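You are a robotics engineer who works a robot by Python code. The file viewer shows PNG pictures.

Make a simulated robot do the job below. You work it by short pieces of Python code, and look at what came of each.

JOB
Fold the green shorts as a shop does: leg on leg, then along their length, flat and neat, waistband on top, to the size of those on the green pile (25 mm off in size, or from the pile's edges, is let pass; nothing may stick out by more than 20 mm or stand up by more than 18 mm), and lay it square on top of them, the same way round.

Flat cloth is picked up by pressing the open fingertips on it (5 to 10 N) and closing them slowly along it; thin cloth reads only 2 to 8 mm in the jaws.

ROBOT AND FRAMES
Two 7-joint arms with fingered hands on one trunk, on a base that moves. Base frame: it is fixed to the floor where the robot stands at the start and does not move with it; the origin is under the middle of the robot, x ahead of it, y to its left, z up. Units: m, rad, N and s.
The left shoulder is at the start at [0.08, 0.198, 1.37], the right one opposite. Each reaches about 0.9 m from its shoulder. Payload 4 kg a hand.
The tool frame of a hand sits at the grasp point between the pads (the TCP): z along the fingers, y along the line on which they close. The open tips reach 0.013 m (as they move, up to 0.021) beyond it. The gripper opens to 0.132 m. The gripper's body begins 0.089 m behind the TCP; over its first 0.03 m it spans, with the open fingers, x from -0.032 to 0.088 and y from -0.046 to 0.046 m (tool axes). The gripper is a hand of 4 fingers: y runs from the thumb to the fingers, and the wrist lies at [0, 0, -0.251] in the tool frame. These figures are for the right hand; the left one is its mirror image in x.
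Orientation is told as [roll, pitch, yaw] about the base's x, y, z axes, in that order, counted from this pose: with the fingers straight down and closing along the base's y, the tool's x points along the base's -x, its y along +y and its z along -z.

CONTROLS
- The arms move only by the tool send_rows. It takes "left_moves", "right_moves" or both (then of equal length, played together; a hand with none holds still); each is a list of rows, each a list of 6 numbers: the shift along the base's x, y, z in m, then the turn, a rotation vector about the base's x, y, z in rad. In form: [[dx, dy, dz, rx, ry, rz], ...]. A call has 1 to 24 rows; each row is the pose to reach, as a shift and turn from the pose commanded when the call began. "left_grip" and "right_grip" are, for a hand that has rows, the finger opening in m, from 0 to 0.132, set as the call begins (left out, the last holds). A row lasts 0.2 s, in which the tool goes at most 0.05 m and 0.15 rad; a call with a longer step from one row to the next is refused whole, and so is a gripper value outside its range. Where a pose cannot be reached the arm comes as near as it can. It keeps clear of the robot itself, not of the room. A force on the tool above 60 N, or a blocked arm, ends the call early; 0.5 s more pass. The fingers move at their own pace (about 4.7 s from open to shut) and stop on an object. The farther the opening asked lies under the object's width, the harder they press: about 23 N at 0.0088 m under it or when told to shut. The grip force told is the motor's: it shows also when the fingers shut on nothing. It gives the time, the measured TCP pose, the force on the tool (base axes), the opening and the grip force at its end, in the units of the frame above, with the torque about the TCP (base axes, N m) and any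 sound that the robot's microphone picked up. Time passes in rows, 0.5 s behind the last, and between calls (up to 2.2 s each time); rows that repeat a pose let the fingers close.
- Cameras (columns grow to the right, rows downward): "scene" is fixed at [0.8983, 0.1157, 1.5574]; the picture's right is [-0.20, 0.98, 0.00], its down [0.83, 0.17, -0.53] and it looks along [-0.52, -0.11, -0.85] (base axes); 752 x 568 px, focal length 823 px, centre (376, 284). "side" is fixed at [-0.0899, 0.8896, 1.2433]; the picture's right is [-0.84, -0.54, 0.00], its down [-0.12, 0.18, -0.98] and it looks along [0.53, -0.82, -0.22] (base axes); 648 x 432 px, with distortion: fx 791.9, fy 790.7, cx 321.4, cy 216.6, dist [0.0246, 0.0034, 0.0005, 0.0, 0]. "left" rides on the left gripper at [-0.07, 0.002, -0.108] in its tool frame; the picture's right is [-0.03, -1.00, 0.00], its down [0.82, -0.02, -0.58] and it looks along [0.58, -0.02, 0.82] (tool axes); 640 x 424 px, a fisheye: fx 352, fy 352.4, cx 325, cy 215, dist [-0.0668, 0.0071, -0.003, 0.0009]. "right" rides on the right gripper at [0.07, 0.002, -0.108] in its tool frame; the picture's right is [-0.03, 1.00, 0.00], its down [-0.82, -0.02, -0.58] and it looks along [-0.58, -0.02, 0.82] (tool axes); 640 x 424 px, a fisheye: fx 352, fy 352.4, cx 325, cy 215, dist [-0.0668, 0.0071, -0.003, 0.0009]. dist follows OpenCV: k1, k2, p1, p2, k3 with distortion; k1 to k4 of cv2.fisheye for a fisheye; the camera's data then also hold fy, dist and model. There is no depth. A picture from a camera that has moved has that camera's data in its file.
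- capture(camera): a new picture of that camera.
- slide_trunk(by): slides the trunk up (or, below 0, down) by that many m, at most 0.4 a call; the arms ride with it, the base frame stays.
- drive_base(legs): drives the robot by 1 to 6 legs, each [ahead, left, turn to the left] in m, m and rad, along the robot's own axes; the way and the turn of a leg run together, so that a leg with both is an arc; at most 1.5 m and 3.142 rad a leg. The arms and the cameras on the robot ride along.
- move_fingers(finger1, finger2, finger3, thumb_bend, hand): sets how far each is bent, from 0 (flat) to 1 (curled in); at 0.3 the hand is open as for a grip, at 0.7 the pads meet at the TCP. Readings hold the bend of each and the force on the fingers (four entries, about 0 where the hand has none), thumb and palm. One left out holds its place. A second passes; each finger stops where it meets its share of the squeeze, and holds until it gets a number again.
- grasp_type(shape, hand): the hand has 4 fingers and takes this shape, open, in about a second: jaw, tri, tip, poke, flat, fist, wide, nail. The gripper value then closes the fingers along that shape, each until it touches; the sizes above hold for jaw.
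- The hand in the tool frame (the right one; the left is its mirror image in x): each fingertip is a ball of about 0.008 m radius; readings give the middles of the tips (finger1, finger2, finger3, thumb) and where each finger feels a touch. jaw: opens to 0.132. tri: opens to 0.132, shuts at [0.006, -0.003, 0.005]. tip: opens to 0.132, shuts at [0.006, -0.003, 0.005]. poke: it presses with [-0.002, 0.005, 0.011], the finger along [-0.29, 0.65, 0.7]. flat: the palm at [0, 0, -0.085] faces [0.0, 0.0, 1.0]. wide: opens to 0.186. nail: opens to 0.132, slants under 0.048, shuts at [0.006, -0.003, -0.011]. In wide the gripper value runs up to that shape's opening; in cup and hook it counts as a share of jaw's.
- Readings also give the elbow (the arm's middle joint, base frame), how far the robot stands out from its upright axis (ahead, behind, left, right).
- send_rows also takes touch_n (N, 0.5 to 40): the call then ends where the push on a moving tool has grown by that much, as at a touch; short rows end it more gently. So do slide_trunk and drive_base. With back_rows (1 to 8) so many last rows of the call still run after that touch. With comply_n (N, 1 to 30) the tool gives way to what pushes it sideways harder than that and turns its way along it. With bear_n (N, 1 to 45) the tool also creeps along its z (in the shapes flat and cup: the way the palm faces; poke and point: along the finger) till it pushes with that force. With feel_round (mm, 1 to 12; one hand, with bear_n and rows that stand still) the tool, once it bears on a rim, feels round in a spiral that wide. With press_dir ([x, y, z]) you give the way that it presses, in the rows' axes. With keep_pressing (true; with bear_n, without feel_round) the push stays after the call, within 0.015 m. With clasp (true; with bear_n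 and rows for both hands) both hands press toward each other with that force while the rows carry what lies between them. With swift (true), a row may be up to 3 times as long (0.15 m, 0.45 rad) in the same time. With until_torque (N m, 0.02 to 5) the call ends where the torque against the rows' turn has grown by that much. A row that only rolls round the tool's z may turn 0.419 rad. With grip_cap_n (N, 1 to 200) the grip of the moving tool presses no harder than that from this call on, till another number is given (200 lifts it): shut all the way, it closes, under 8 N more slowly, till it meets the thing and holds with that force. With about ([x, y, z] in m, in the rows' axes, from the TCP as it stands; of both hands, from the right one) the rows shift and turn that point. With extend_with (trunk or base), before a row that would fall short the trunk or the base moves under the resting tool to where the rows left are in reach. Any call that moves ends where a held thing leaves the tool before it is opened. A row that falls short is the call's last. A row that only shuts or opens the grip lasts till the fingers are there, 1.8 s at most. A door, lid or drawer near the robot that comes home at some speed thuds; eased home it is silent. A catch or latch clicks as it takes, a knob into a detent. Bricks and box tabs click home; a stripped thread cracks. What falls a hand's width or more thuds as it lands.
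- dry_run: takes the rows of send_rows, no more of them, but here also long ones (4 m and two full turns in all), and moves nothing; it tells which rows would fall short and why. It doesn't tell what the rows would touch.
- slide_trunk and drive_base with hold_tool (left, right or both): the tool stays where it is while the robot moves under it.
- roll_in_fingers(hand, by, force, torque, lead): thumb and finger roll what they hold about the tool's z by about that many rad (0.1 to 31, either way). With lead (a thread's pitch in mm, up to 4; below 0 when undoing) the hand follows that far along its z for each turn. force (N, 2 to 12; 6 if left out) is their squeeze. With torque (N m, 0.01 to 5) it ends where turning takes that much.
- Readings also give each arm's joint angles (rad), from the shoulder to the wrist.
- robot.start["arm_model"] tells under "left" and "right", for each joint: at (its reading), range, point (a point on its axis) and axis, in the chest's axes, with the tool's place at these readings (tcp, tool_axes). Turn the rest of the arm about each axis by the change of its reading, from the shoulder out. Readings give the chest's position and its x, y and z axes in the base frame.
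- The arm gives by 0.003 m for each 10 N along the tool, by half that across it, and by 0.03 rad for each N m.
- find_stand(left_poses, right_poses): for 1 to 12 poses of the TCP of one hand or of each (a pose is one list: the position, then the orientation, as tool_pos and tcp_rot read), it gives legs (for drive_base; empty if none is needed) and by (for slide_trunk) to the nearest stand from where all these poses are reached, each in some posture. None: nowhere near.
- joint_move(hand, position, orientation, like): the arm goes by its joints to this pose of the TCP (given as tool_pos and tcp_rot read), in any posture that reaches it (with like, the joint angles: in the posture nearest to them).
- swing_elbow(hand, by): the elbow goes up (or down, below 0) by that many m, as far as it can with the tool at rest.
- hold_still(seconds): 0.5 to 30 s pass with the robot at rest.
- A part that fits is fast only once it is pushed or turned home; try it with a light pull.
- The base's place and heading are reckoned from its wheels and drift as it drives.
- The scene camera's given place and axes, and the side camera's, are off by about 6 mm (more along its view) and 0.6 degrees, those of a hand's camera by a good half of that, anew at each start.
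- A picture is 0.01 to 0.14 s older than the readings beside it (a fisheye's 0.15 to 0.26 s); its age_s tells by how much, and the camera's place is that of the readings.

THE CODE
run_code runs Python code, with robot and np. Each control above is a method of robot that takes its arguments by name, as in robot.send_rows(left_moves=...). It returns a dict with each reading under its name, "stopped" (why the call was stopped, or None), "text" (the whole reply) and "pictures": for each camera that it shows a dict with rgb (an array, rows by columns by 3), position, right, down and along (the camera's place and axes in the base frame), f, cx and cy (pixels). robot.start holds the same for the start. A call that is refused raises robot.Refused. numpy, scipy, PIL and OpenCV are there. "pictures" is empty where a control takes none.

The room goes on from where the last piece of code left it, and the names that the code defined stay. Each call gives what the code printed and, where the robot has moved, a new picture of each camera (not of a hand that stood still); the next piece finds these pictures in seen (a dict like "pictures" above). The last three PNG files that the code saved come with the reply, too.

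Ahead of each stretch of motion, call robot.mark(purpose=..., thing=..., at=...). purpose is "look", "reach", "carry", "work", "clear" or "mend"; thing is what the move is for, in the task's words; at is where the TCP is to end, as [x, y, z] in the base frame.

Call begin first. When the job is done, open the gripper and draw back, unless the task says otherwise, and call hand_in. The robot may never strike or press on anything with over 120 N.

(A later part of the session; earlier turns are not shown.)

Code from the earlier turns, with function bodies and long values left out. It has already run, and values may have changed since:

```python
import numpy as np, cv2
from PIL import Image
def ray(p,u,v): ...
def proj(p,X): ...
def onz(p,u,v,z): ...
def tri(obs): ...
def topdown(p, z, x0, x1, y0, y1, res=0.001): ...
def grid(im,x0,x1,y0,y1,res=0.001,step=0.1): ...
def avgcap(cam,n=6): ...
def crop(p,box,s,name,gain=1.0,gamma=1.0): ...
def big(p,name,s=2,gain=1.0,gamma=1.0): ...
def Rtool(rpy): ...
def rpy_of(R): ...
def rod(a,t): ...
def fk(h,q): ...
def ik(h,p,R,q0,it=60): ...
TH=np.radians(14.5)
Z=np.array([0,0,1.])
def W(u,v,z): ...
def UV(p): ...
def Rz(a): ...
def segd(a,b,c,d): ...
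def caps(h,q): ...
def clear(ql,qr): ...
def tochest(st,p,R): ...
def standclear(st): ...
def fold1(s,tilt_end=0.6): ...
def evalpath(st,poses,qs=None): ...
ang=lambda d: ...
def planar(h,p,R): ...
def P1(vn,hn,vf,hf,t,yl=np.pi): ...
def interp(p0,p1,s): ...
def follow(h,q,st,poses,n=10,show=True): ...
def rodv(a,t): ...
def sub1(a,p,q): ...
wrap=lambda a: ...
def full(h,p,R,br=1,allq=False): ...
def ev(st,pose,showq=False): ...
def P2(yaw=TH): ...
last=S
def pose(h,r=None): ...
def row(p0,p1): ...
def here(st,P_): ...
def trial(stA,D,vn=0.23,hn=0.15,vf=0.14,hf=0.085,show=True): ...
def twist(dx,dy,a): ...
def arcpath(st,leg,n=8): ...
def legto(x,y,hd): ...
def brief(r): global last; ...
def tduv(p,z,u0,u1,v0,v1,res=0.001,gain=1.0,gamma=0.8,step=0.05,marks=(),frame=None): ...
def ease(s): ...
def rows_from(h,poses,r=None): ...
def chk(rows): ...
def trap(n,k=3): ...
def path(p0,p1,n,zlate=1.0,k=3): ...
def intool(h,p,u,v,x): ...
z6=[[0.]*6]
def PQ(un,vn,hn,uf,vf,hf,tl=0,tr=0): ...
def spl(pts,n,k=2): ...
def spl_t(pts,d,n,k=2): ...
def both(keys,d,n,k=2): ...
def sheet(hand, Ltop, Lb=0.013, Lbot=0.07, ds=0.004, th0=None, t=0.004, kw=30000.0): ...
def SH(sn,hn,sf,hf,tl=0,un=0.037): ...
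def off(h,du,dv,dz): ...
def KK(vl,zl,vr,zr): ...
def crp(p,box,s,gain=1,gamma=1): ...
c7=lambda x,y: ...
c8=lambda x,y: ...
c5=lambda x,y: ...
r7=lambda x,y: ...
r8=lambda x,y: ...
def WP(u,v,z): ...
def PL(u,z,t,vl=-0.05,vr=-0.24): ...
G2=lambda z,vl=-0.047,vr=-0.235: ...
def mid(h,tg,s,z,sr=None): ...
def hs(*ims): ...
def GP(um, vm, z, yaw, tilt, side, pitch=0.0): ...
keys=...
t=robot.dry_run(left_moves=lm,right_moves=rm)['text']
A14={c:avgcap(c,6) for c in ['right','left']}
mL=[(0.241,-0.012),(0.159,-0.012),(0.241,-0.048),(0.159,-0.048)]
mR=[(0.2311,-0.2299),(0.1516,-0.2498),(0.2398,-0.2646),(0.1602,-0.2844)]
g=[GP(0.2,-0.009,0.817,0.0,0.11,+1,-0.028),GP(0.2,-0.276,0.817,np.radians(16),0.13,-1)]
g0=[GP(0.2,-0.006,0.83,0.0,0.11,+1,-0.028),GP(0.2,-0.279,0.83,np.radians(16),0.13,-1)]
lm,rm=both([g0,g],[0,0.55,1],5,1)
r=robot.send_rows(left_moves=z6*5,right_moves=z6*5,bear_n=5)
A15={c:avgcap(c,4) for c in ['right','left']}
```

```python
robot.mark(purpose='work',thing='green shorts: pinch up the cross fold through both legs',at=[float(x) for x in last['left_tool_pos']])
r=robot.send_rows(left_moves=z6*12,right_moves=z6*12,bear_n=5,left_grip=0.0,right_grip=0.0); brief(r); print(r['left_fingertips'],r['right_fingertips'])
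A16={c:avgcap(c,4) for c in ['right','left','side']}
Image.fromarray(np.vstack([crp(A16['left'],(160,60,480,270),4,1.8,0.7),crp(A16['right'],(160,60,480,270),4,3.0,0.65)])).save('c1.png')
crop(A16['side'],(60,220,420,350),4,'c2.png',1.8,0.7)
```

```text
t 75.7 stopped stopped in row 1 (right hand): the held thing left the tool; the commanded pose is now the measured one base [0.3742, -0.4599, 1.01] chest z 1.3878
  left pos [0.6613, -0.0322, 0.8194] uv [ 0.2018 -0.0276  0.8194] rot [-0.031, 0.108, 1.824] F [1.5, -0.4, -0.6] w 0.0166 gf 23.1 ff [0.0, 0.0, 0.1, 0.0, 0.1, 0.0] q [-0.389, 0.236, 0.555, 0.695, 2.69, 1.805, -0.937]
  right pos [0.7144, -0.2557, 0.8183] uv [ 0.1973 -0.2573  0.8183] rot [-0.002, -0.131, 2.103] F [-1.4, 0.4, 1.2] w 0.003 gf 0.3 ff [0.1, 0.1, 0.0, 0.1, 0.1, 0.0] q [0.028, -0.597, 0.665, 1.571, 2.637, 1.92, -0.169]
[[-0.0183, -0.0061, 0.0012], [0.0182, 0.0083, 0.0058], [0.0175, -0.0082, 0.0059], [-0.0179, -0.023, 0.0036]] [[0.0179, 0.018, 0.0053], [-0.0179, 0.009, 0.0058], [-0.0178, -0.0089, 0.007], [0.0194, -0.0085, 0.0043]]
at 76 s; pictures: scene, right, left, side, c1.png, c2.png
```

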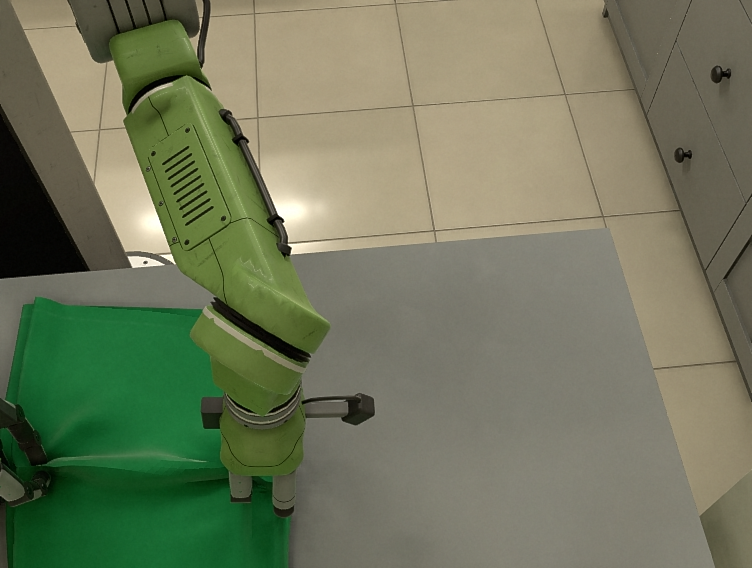

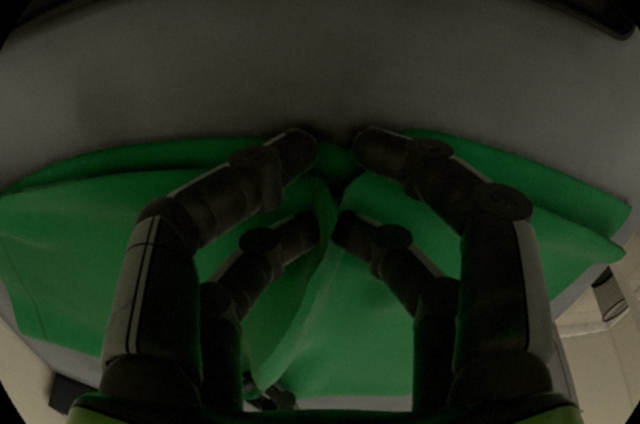

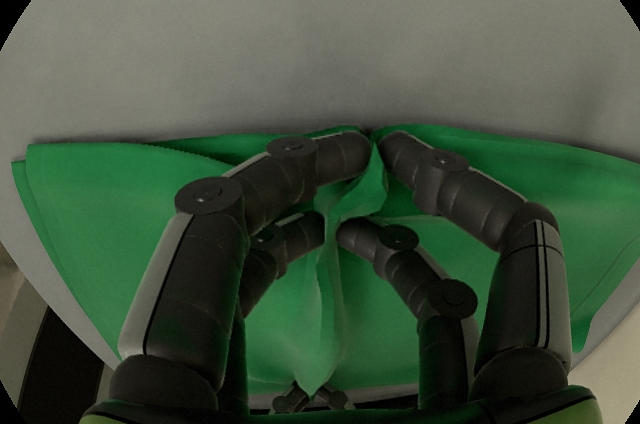

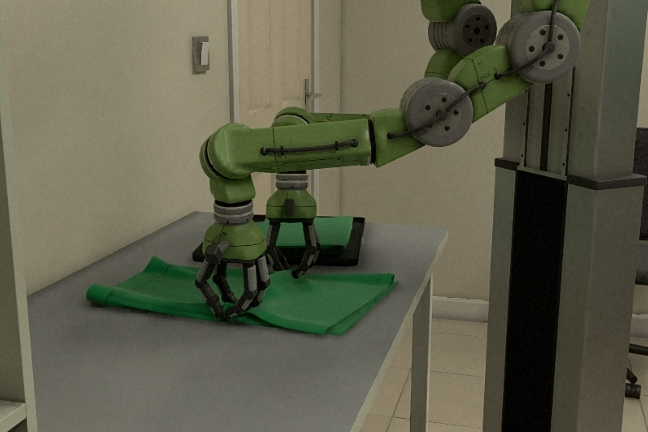

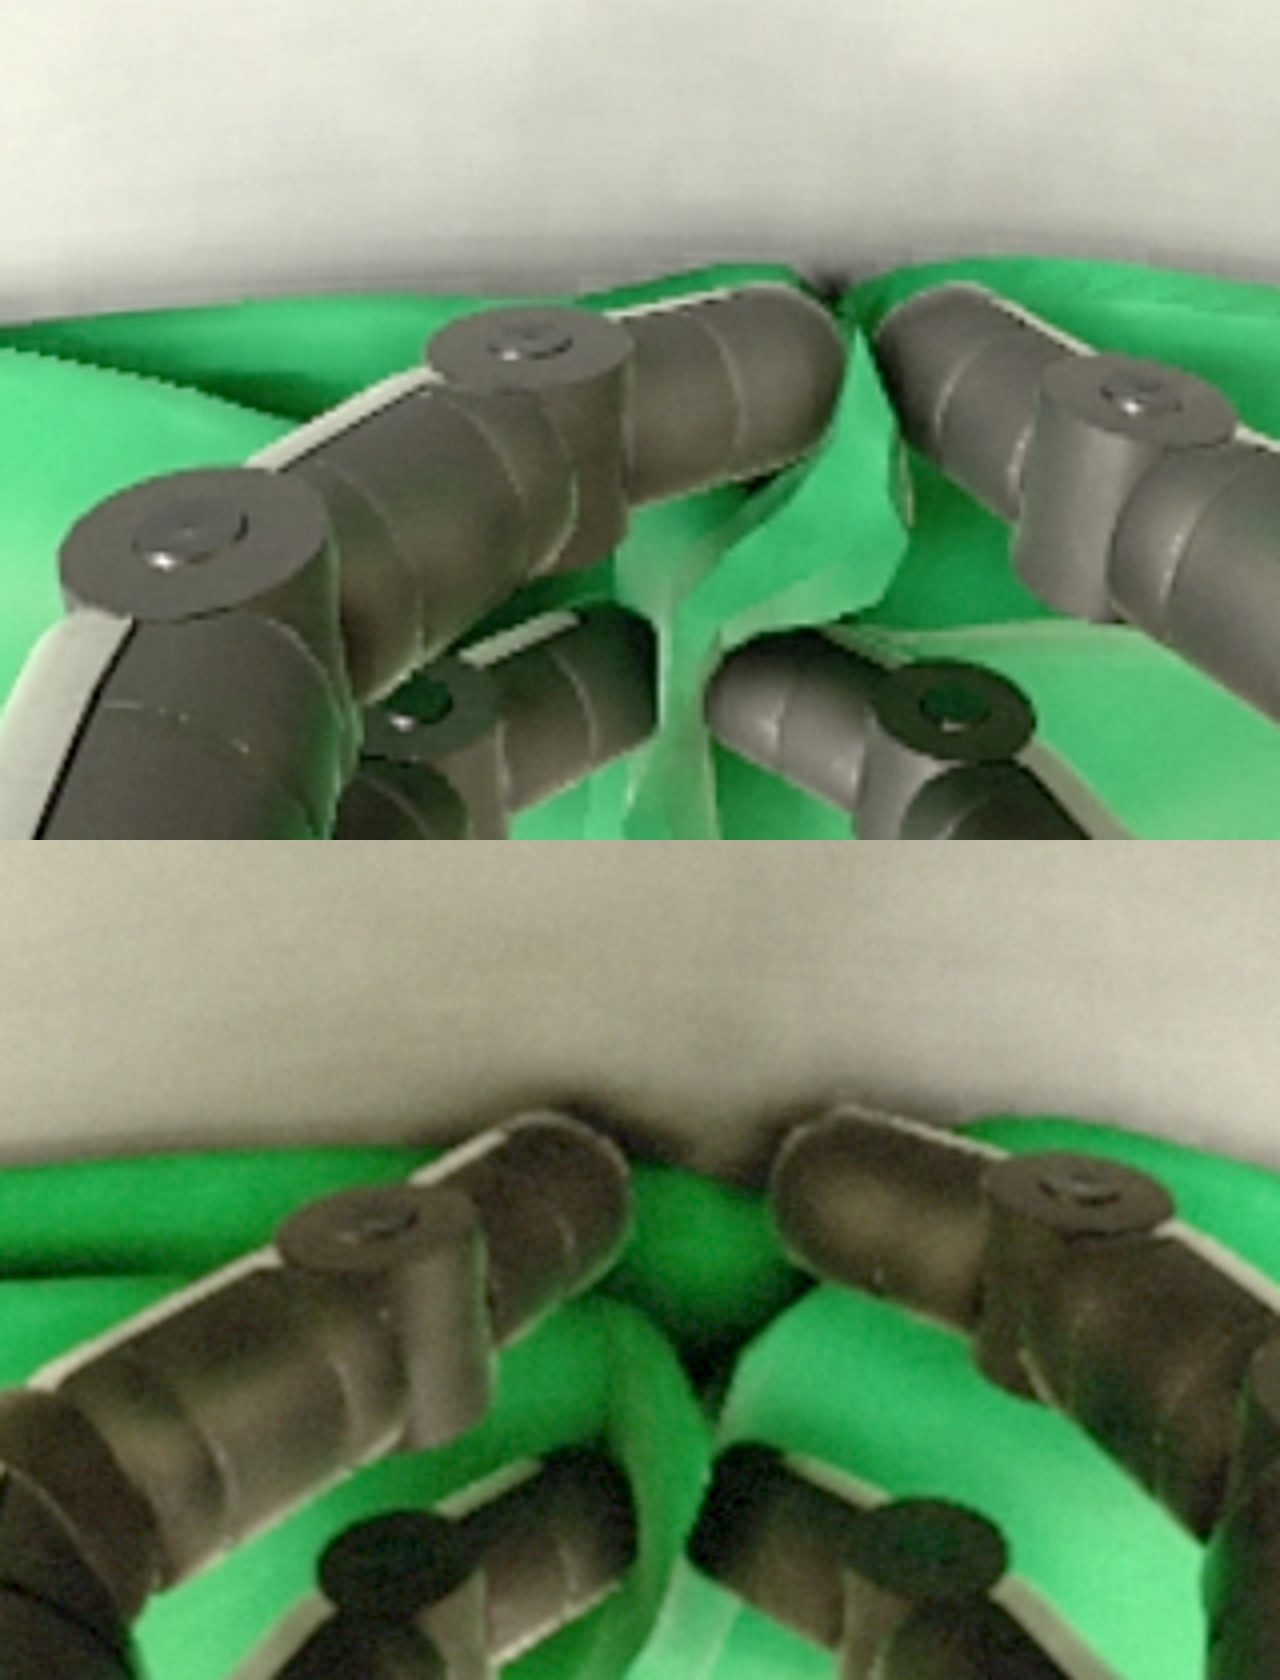

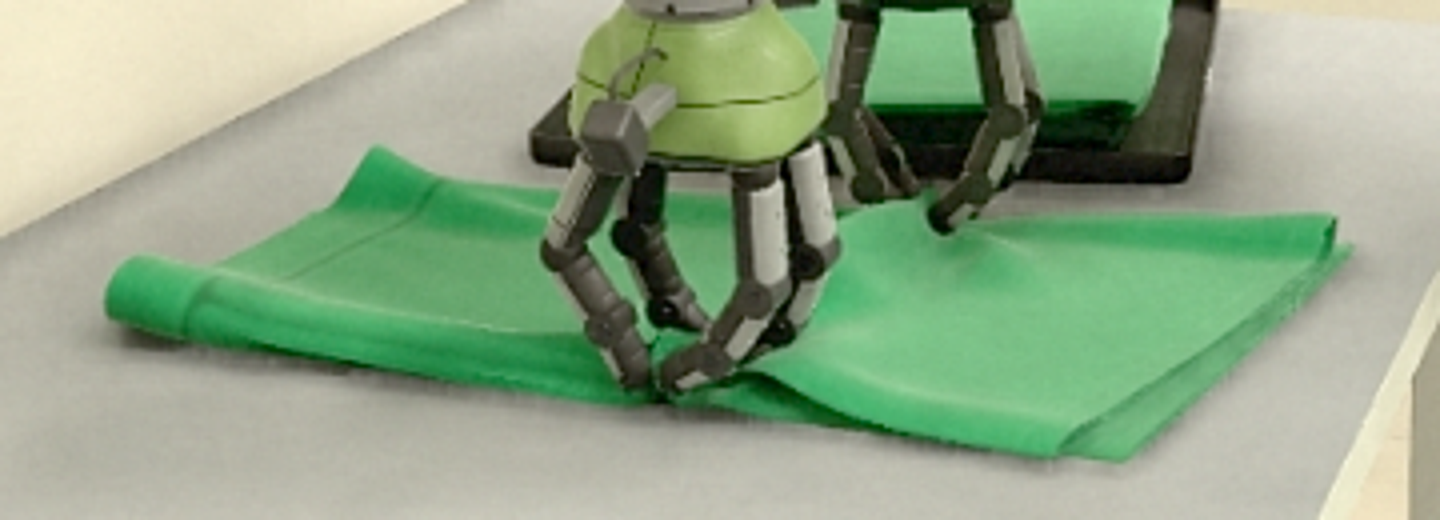

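```python
a=np.radians(13)
k1=GP(0.2,-0.277,0.819,np.radians(15),0.16,-1); k2=GP(0.2,-0.277,0.8175,a,0.2,-1); k3=GP(0.2,-0.274,0.8145,a,0.2,-1); k4=GP(0.2,-0.2665,0.814,a,0.2,-1)
rm=rows_from('right',spl_t([pose('right'),k1,k2,k3,k4],[0,0.12,0.68,0.8,1],17,0)); print(chk(rm))
t=robot.dry_run(right_moves=rm)['text']; print(t)
if t.startswith('every'):
    robot.mark(purpose='mend',thing='green shorts: take the lower leg\'s outer edge again',at=[float(x) for x in k4[0]])
    r=robot.send_rows(right_moves=rm,right_grip=0.066); brief(r)
    A17={c:avgcap(c,5) for c in ['right']}
    p,R=pose('right'); tips=np.array(last['right_fingertips'])@R.T+p; print([UV(x) for x in tips])
    im=crp(A17['right'],(160,60,480,270),4,3.0,0.65)
    for x,y in proj(A17['right'],np.c_[tips[:,:2],np.full(4,0.803)]): cv2.circle(im,(int((x-160+0.5)*4),int((y-60+0.5)*4)),5,(255,0,0),-1)
    Image.fromarray(im).save('c1.png')
```

```text
(np.float64(0.0059), np.float64(0.0189))
every row is in reach
right fingertips at the last pose, as now bent (base frame): [[0.704, -0.271, 0.812], [0.694, -0.237, 0.819], [0.71, -0.228, 0.818], [0.726, -0.261, 0.811]]
t 79.5 stopped None base [0.3742, -0.4599, 1.01] chest z 1.3879
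  left pos [0.6611, -0.0321, 0.8196] uv [ 0.2016 -0.0275  0.8196] rot [-0.031, 0.108, 1.824] F [1.1, -0.7, -0.3] w 0.0152 gf 22.9 ff [0.0, 0.0, 0.0, 0.1, 0.0, 0.0] q [-0.389, 0.236, 0.555, 0.695, 2.69, 1.805, -0.939]
  right pos [0.7109, -0.25, 0.8217] uv [ 0.1953 -0.2509  0.8217] rot [0.002, -0.197, 2.047] F [-0.5, -0.9, -0.9] w 0.0656 gf 0.0 ff [0.0, 0.0, 0.0, 0.1, 0.0, 0.0] q [0.059, -0.607, 0.646, 1.6, 2.717, 1.881, -0.124]
[array([ 0.1591, -0.2765,  0.8132]), array([ 0.1509, -0.2416,  0.8205]), array([ 0.2314, -0.2238,  0.819 ]), array([ 0.2388, -0.2579,  0.8133])]
at 80 s; pictures: scene, right, side, c1.png
```

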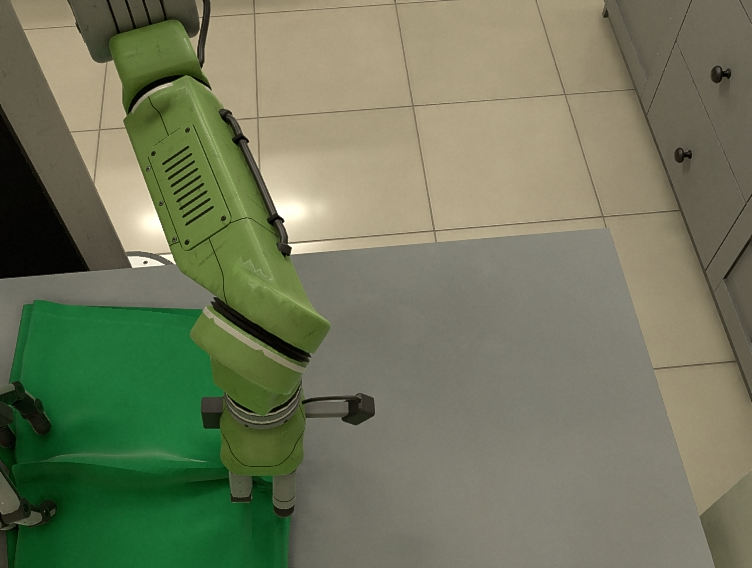

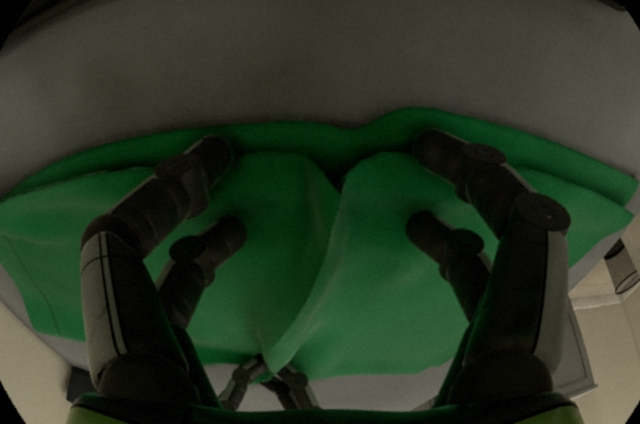

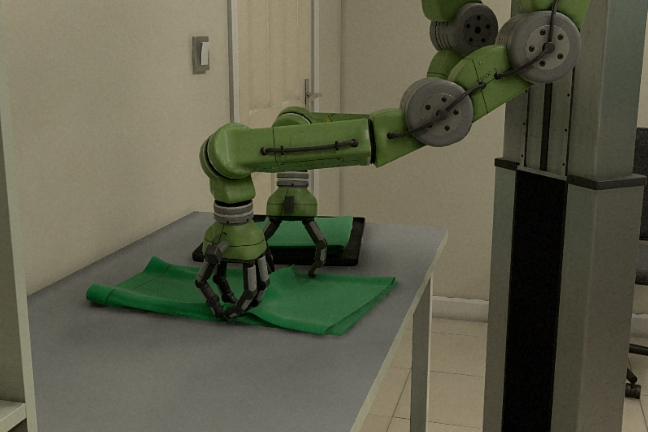

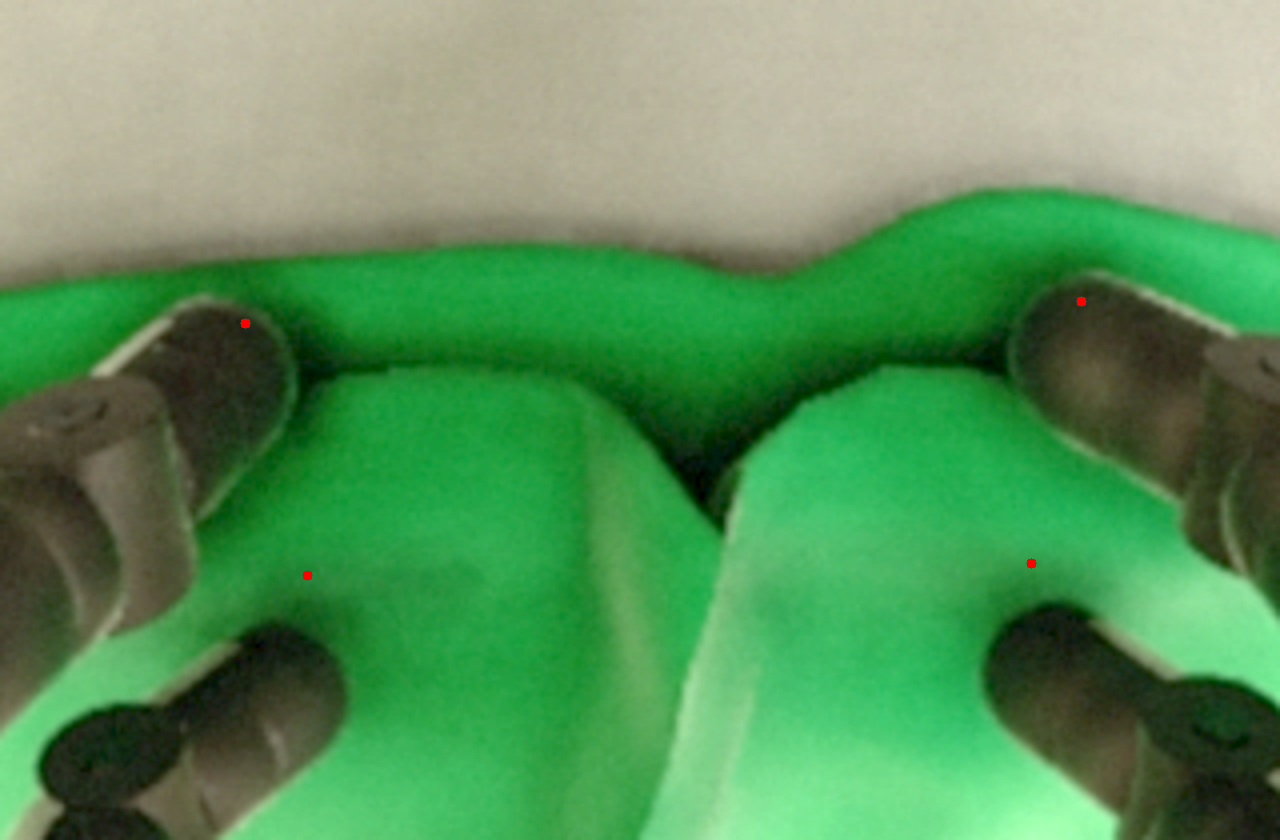

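```python
robot.mark(purpose='work',thing='green shorts: pinch up the cross fold through both legs',at=[float(x) for x in last['right_tool_pos']])
r=robot.send_rows(right_moves=z6*5,bear_n=9); brief(r)
r=robot.send_rows(right_moves=z6*10,bear_n=9,right_grip=0.02); brief(r); print(r['right_fingertips'])
A18={c:avgcap(c,4) for c in ['right','side']}
Image.fromarray(crp(A18['right'],(160,60,480,300),4,3.0,0.65)).save('c1.png')
crop(A18['side'],(60,220,420,350),4,'c2.png',1.8,0.7)
```

```text
t 81.1 stopped None base [0.3742, -0.4599, 1.01] chest z 1.388
  left pos [0.6609, -0.0324, 0.8197] uv [ 0.2014 -0.0277  0.8197] rot [-0.031, 0.106, 1.824] F [1.5, -0.3, -0.6] w 0.0152 gf 23.0 ff [0.1, 0.1, 0.1, 0.0, 0.0, 0.1] q [-0.389, 0.239, 0.552, 0.693, 2.691, 1.801, -0.937]
  right pos [0.711, -0.2489, 0.8192] uv [ 0.1957 -0.2499  0.8192] rot [0.0, -0.194, 2.049] F [-1.2, -3.0, 8.6] w 0.0656 gf 0.0 ff [0.0, 0.1, 0.0, 0.0, 0.0, 0.0] q [0.052, -0.597, 0.641, 1.59, 2.716, 1.873, -0.115]
t 84.7 stopped None base [0.3742, -0.4599, 1.01] chest z 1.388
  left pos [0.6607, -0.0322, 0.8197] uv [ 0.2012 -0.0275  0.8197] rot [-0.031, 0.108, 1.824] F [1.5, -0.4, -0.6] w 0.015 gf 23.5 ff [0.0, 0.0, 0.0, 0.0, 0.0, 0.0] q [-0.389, 0.237, 0.553, 0.693, 2.69, 1.803, -0.939]
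  right pos [0.7112, -0.2476, 0.8169] uv [ 0.1962 -0.2486  0.8169] rot [-0.005, -0.196, 2.049] F [0.7, 0.9, 9.6] w 0.011 gf 0.5 ff [0.1, 0.1, 0.0, 0.0, 0.0, 0.0] q [0.049, -0.593, 0.632, 1.588, 2.723, 1.855, -0.106]
[[0.0182, 0.0118, 0.0026], [-0.0181, 0.0097, 0.0045], [-0.0175, -0.01, 0.0042], [0.0189, -0.0078, 0.0027]]
at 85 s; pictures: scene, right, side, c1.png, c2.png
```

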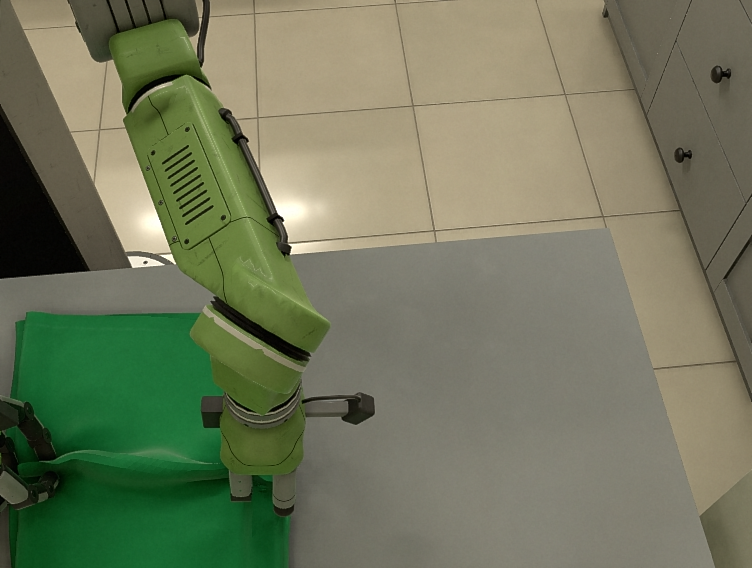

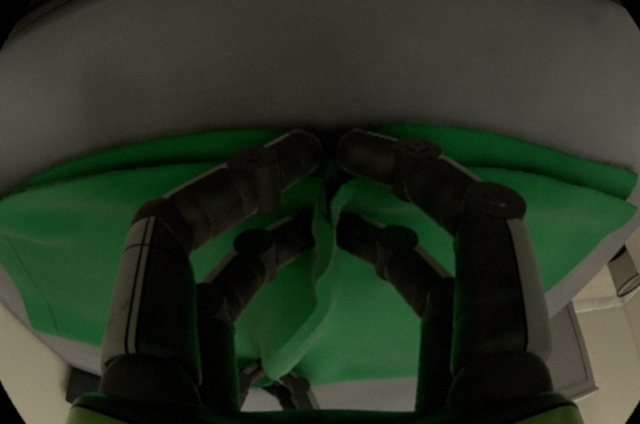

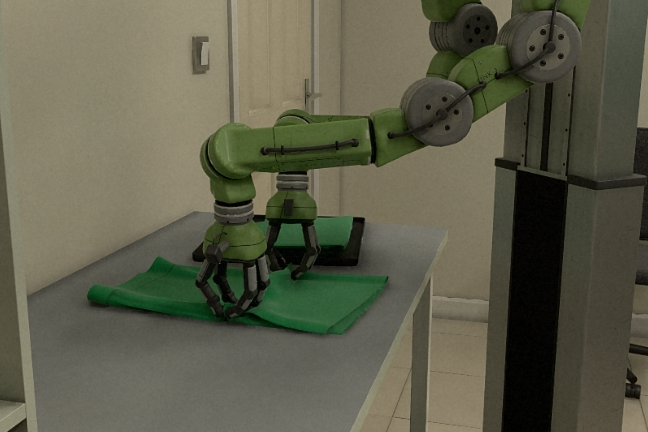

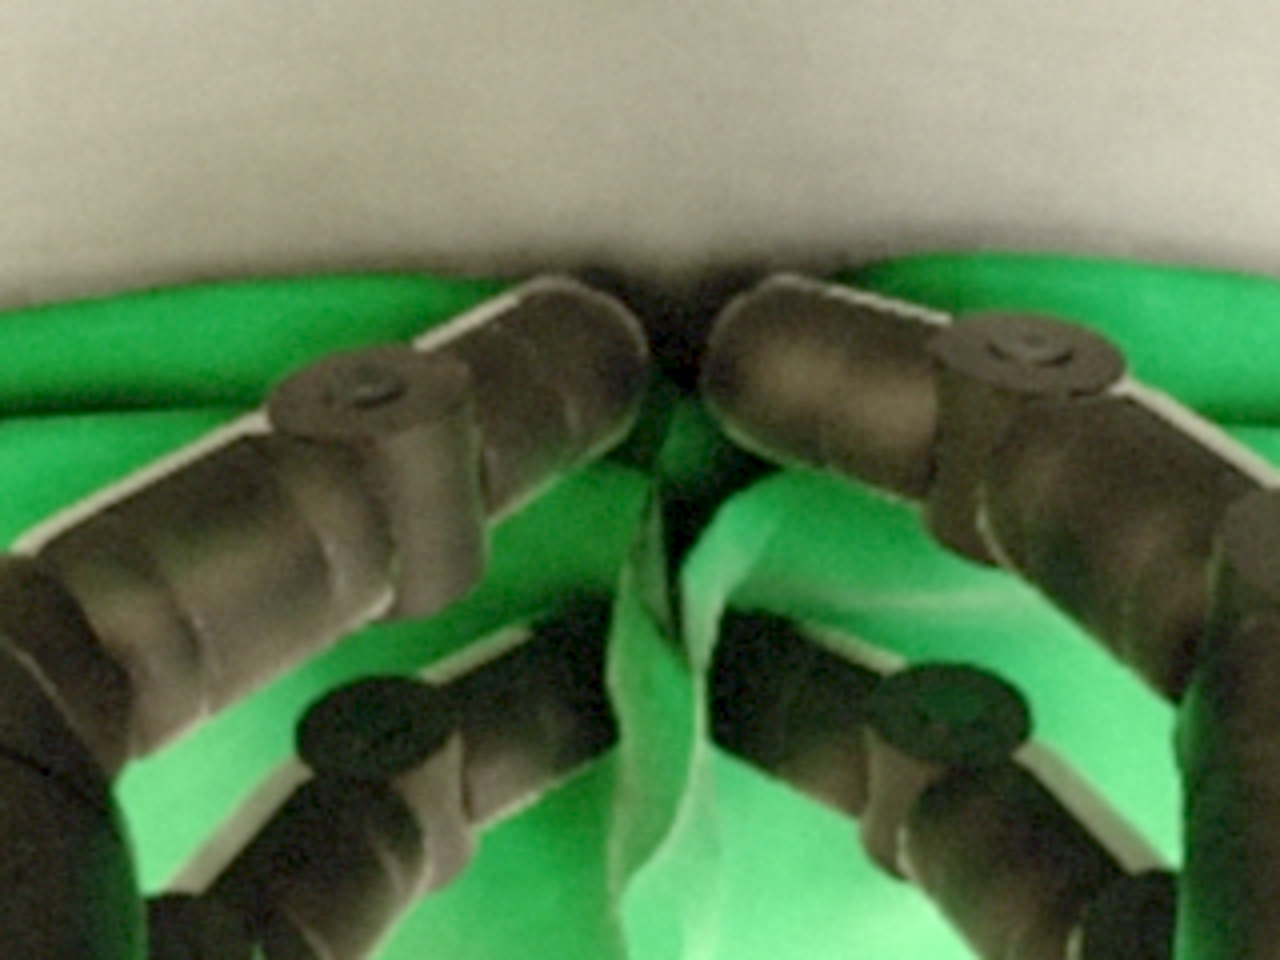

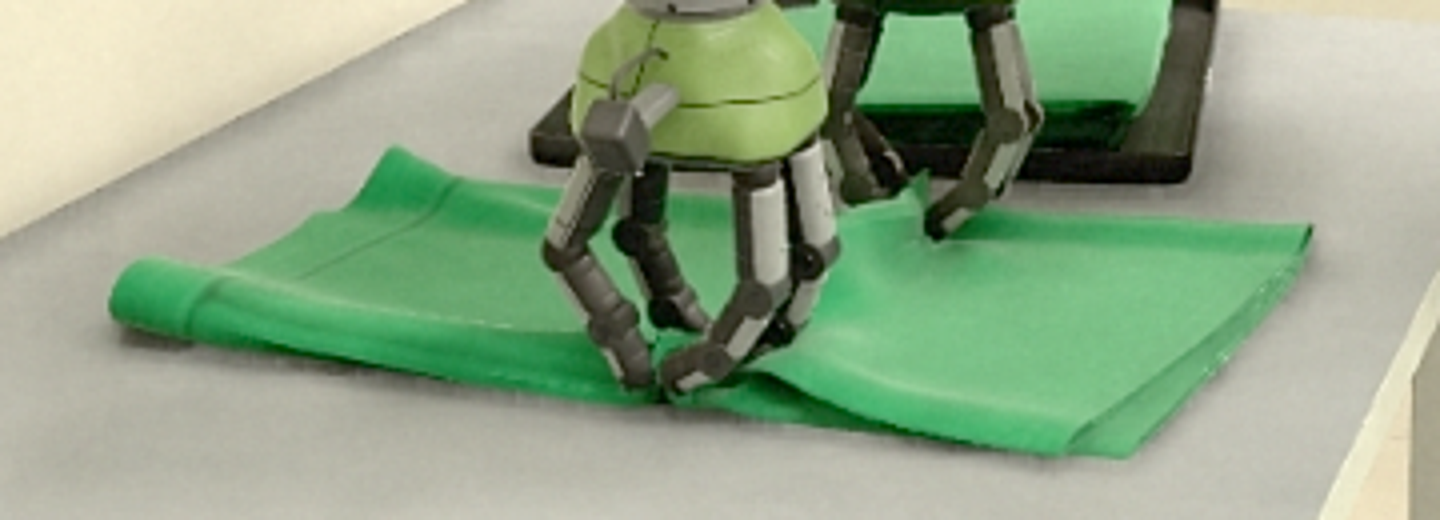

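```python
r=robot.send_rows(right_moves=z6*3,bear_n=7,right_grip=0.0); brief(r); print(r['right_fingertips'],r['left_fingertips'])
A19={c:avgcap(c,4) for c in ['right']}
Image.fromarray(crp(A19['right'],(220,90,440,290),5,3.5,0.6)).save('c1.png')
```

```text
t 85.7 stopped None base [0.3742, -0.4599, 1.01] chest z 1.3879
  left pos [0.6609, -0.0321, 0.8196] uv [ 0.2015 -0.0274  0.8196] rot [-0.031, 0.108, 1.824] F [0.8, -0.4, -0.8] w 0.015 gf 23.0 ff [0.0, 0.0, 0.0, 0.0, 0.0, 0.0] q [-0.389, 0.236, 0.555, 0.695, 2.69, 1.805, -0.939]
  right pos [0.7119, -0.247, 0.8162] uv [ 0.197  -0.2482  0.8162] rot [-0.007, -0.197, 2.051] F [1.2, 1.4, 6.3] w 0.0096 gf 22.7 ff [0.1, 0.0, 0.1, 0.0, 0.0, 0.0] q [0.051, -0.592, 0.632, 1.588, 2.724, 1.854, -0.108]
[[0.0181, 0.0096, 0.0014], [-0.0182, 0.0085, 0.0048], [-0.0175, -0.008, 0.0042], [0.0201, -0.007, 0.0014]] [[-0.0183, -0.0061, 0.0012], [0.0182, 0.0083, 0.0058], [0.0177, -0.0097, 0.0066], [-0.0179, -0.023, 0.0036]]
at 86 s; pictures: scene, side, c1.png
```

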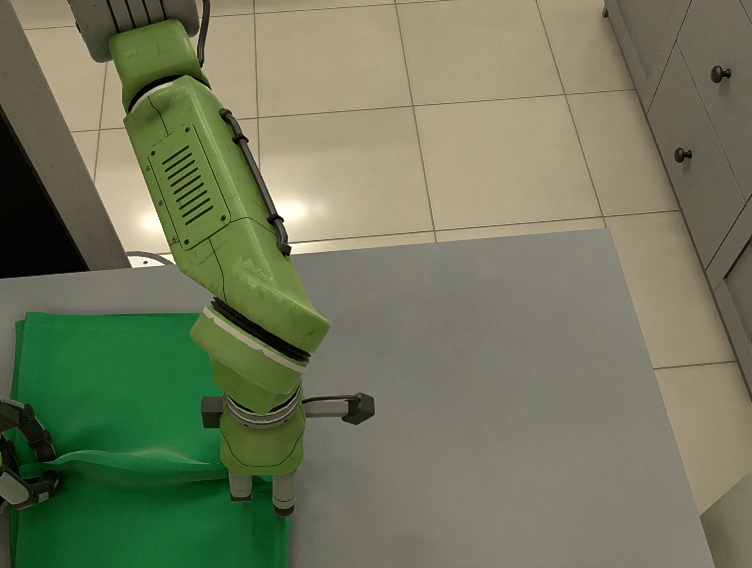

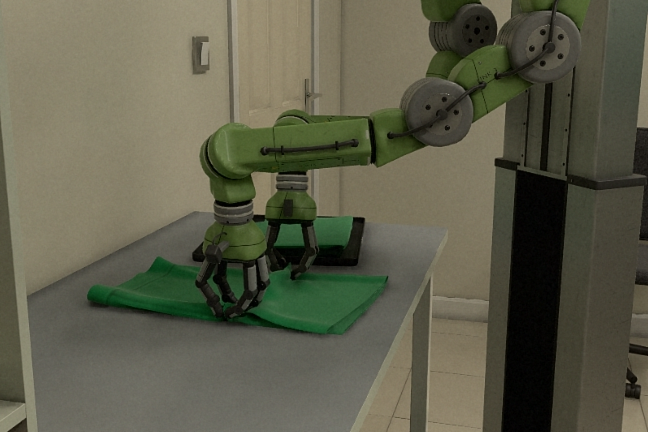

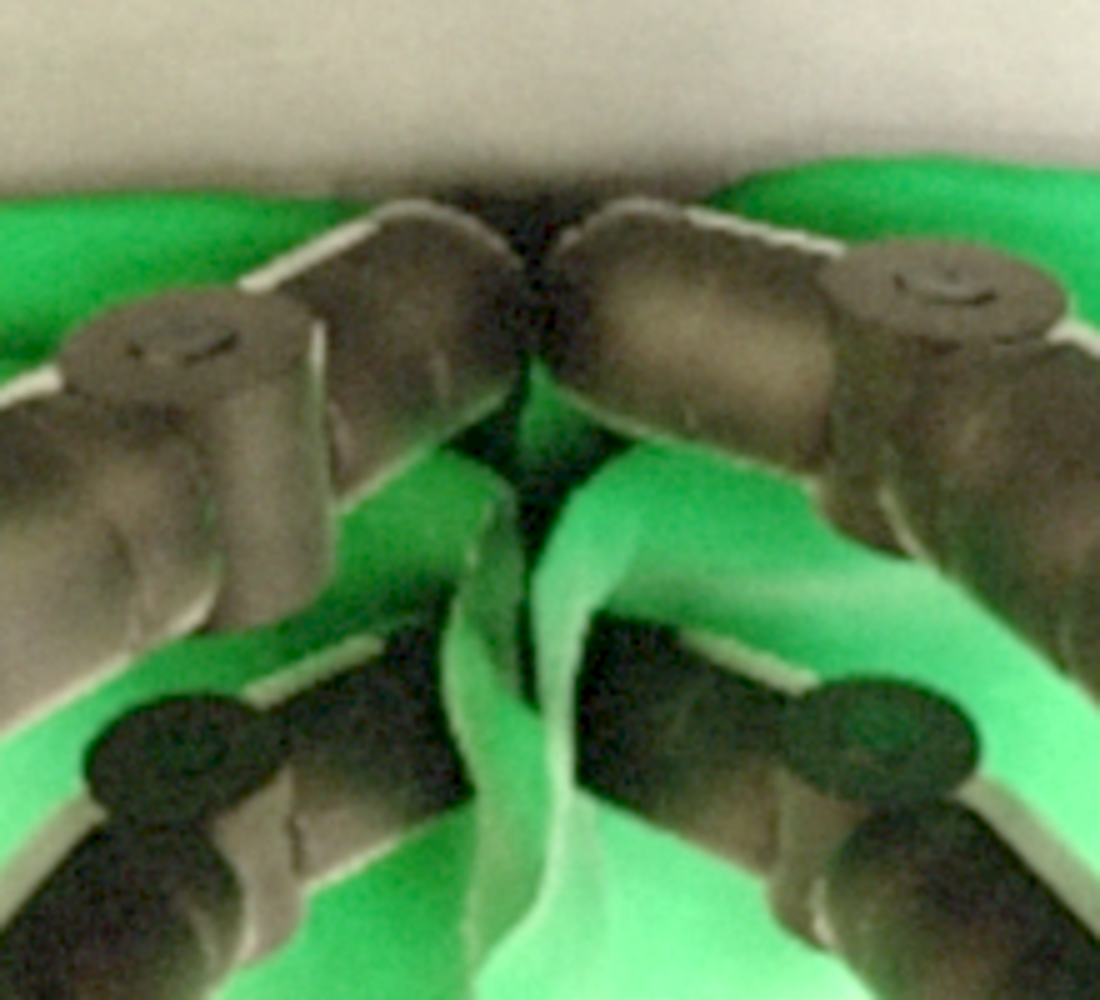

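```python
keys=[[off('left',0,0,0.06),off('right',0,0,0.06)]]
lm,rm=both(keys,[0,1],6,2)
robot.mark(purpose='work',thing='green shorts: lift at the fold line so that both halves fold together',at=[float(x) for x in last['left_tool_pos']+0.27*Z])
r=robot.send_rows(left_moves=lm,right_moves=rm); brief(r); print(r['right_fingertips'],r['left_fingertips'])
A20={c:avgcap(c,4) for c in ['right','left','side']}
Image.fromarray(np.vstack([crp(A20['left'],(0,0,640,300),2,1.5,0.8),crp(A20['right'],(0,0,640,300),2,2.8,0.7)])).save('c1.png')
crop(A20['side'],(60,180,420,350),4,'c2.png',1.8,0.7)
```

```text
steps (np.float64(0.015), np.float64(0.0)) (np.float64(0.015), np.float64(0.0))
t 87.3 stopped None base [0.3742, -0.4599, 1.01] chest z 1.3879
  left pos [0.6609, -0.0317, 0.8789] uv [ 0.2016 -0.027   0.8789] rot [-0.03, 0.108, 1.824] F [-0.1, -1.0, -4.7] w 0.0144 gf 22.5 ff [0.1, 0.0, 0.0, 0.0, 0.0, 0.1] q [-0.389, 0.152, 0.731, 0.761, 2.574, 2.032, -1.035]
  right pos [0.7102, -0.2476, 0.872] uv [ 0.1952 -0.2484  0.872 ] rot [0.002, -0.199, 2.049] F [0.2, 0.8, -4.2] w 0.0096 gf 23.7 ff [0.0, 0.0, 0.0, 0.1, 0.1, 0.1] q [0.052, -0.663, 0.759, 1.682, 2.616, 2.073, -0.195]
[[0.0181, 0.0096, 0.0014], [-0.0182, 0.0085, 0.0048], [-0.0175, -0.008, 0.0042], [0.0192, -0.0061, 0.0027]] [[-0.0183, -0.0061, 0.0012], [0.0182, 0.0083, 0.0058], [0.0177, -0.0097, 0.0066], [-0.0179, -0.023, 0.0036]]
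at 88 s; pictures: scene, right, left, side, c1.png, c2.png
```

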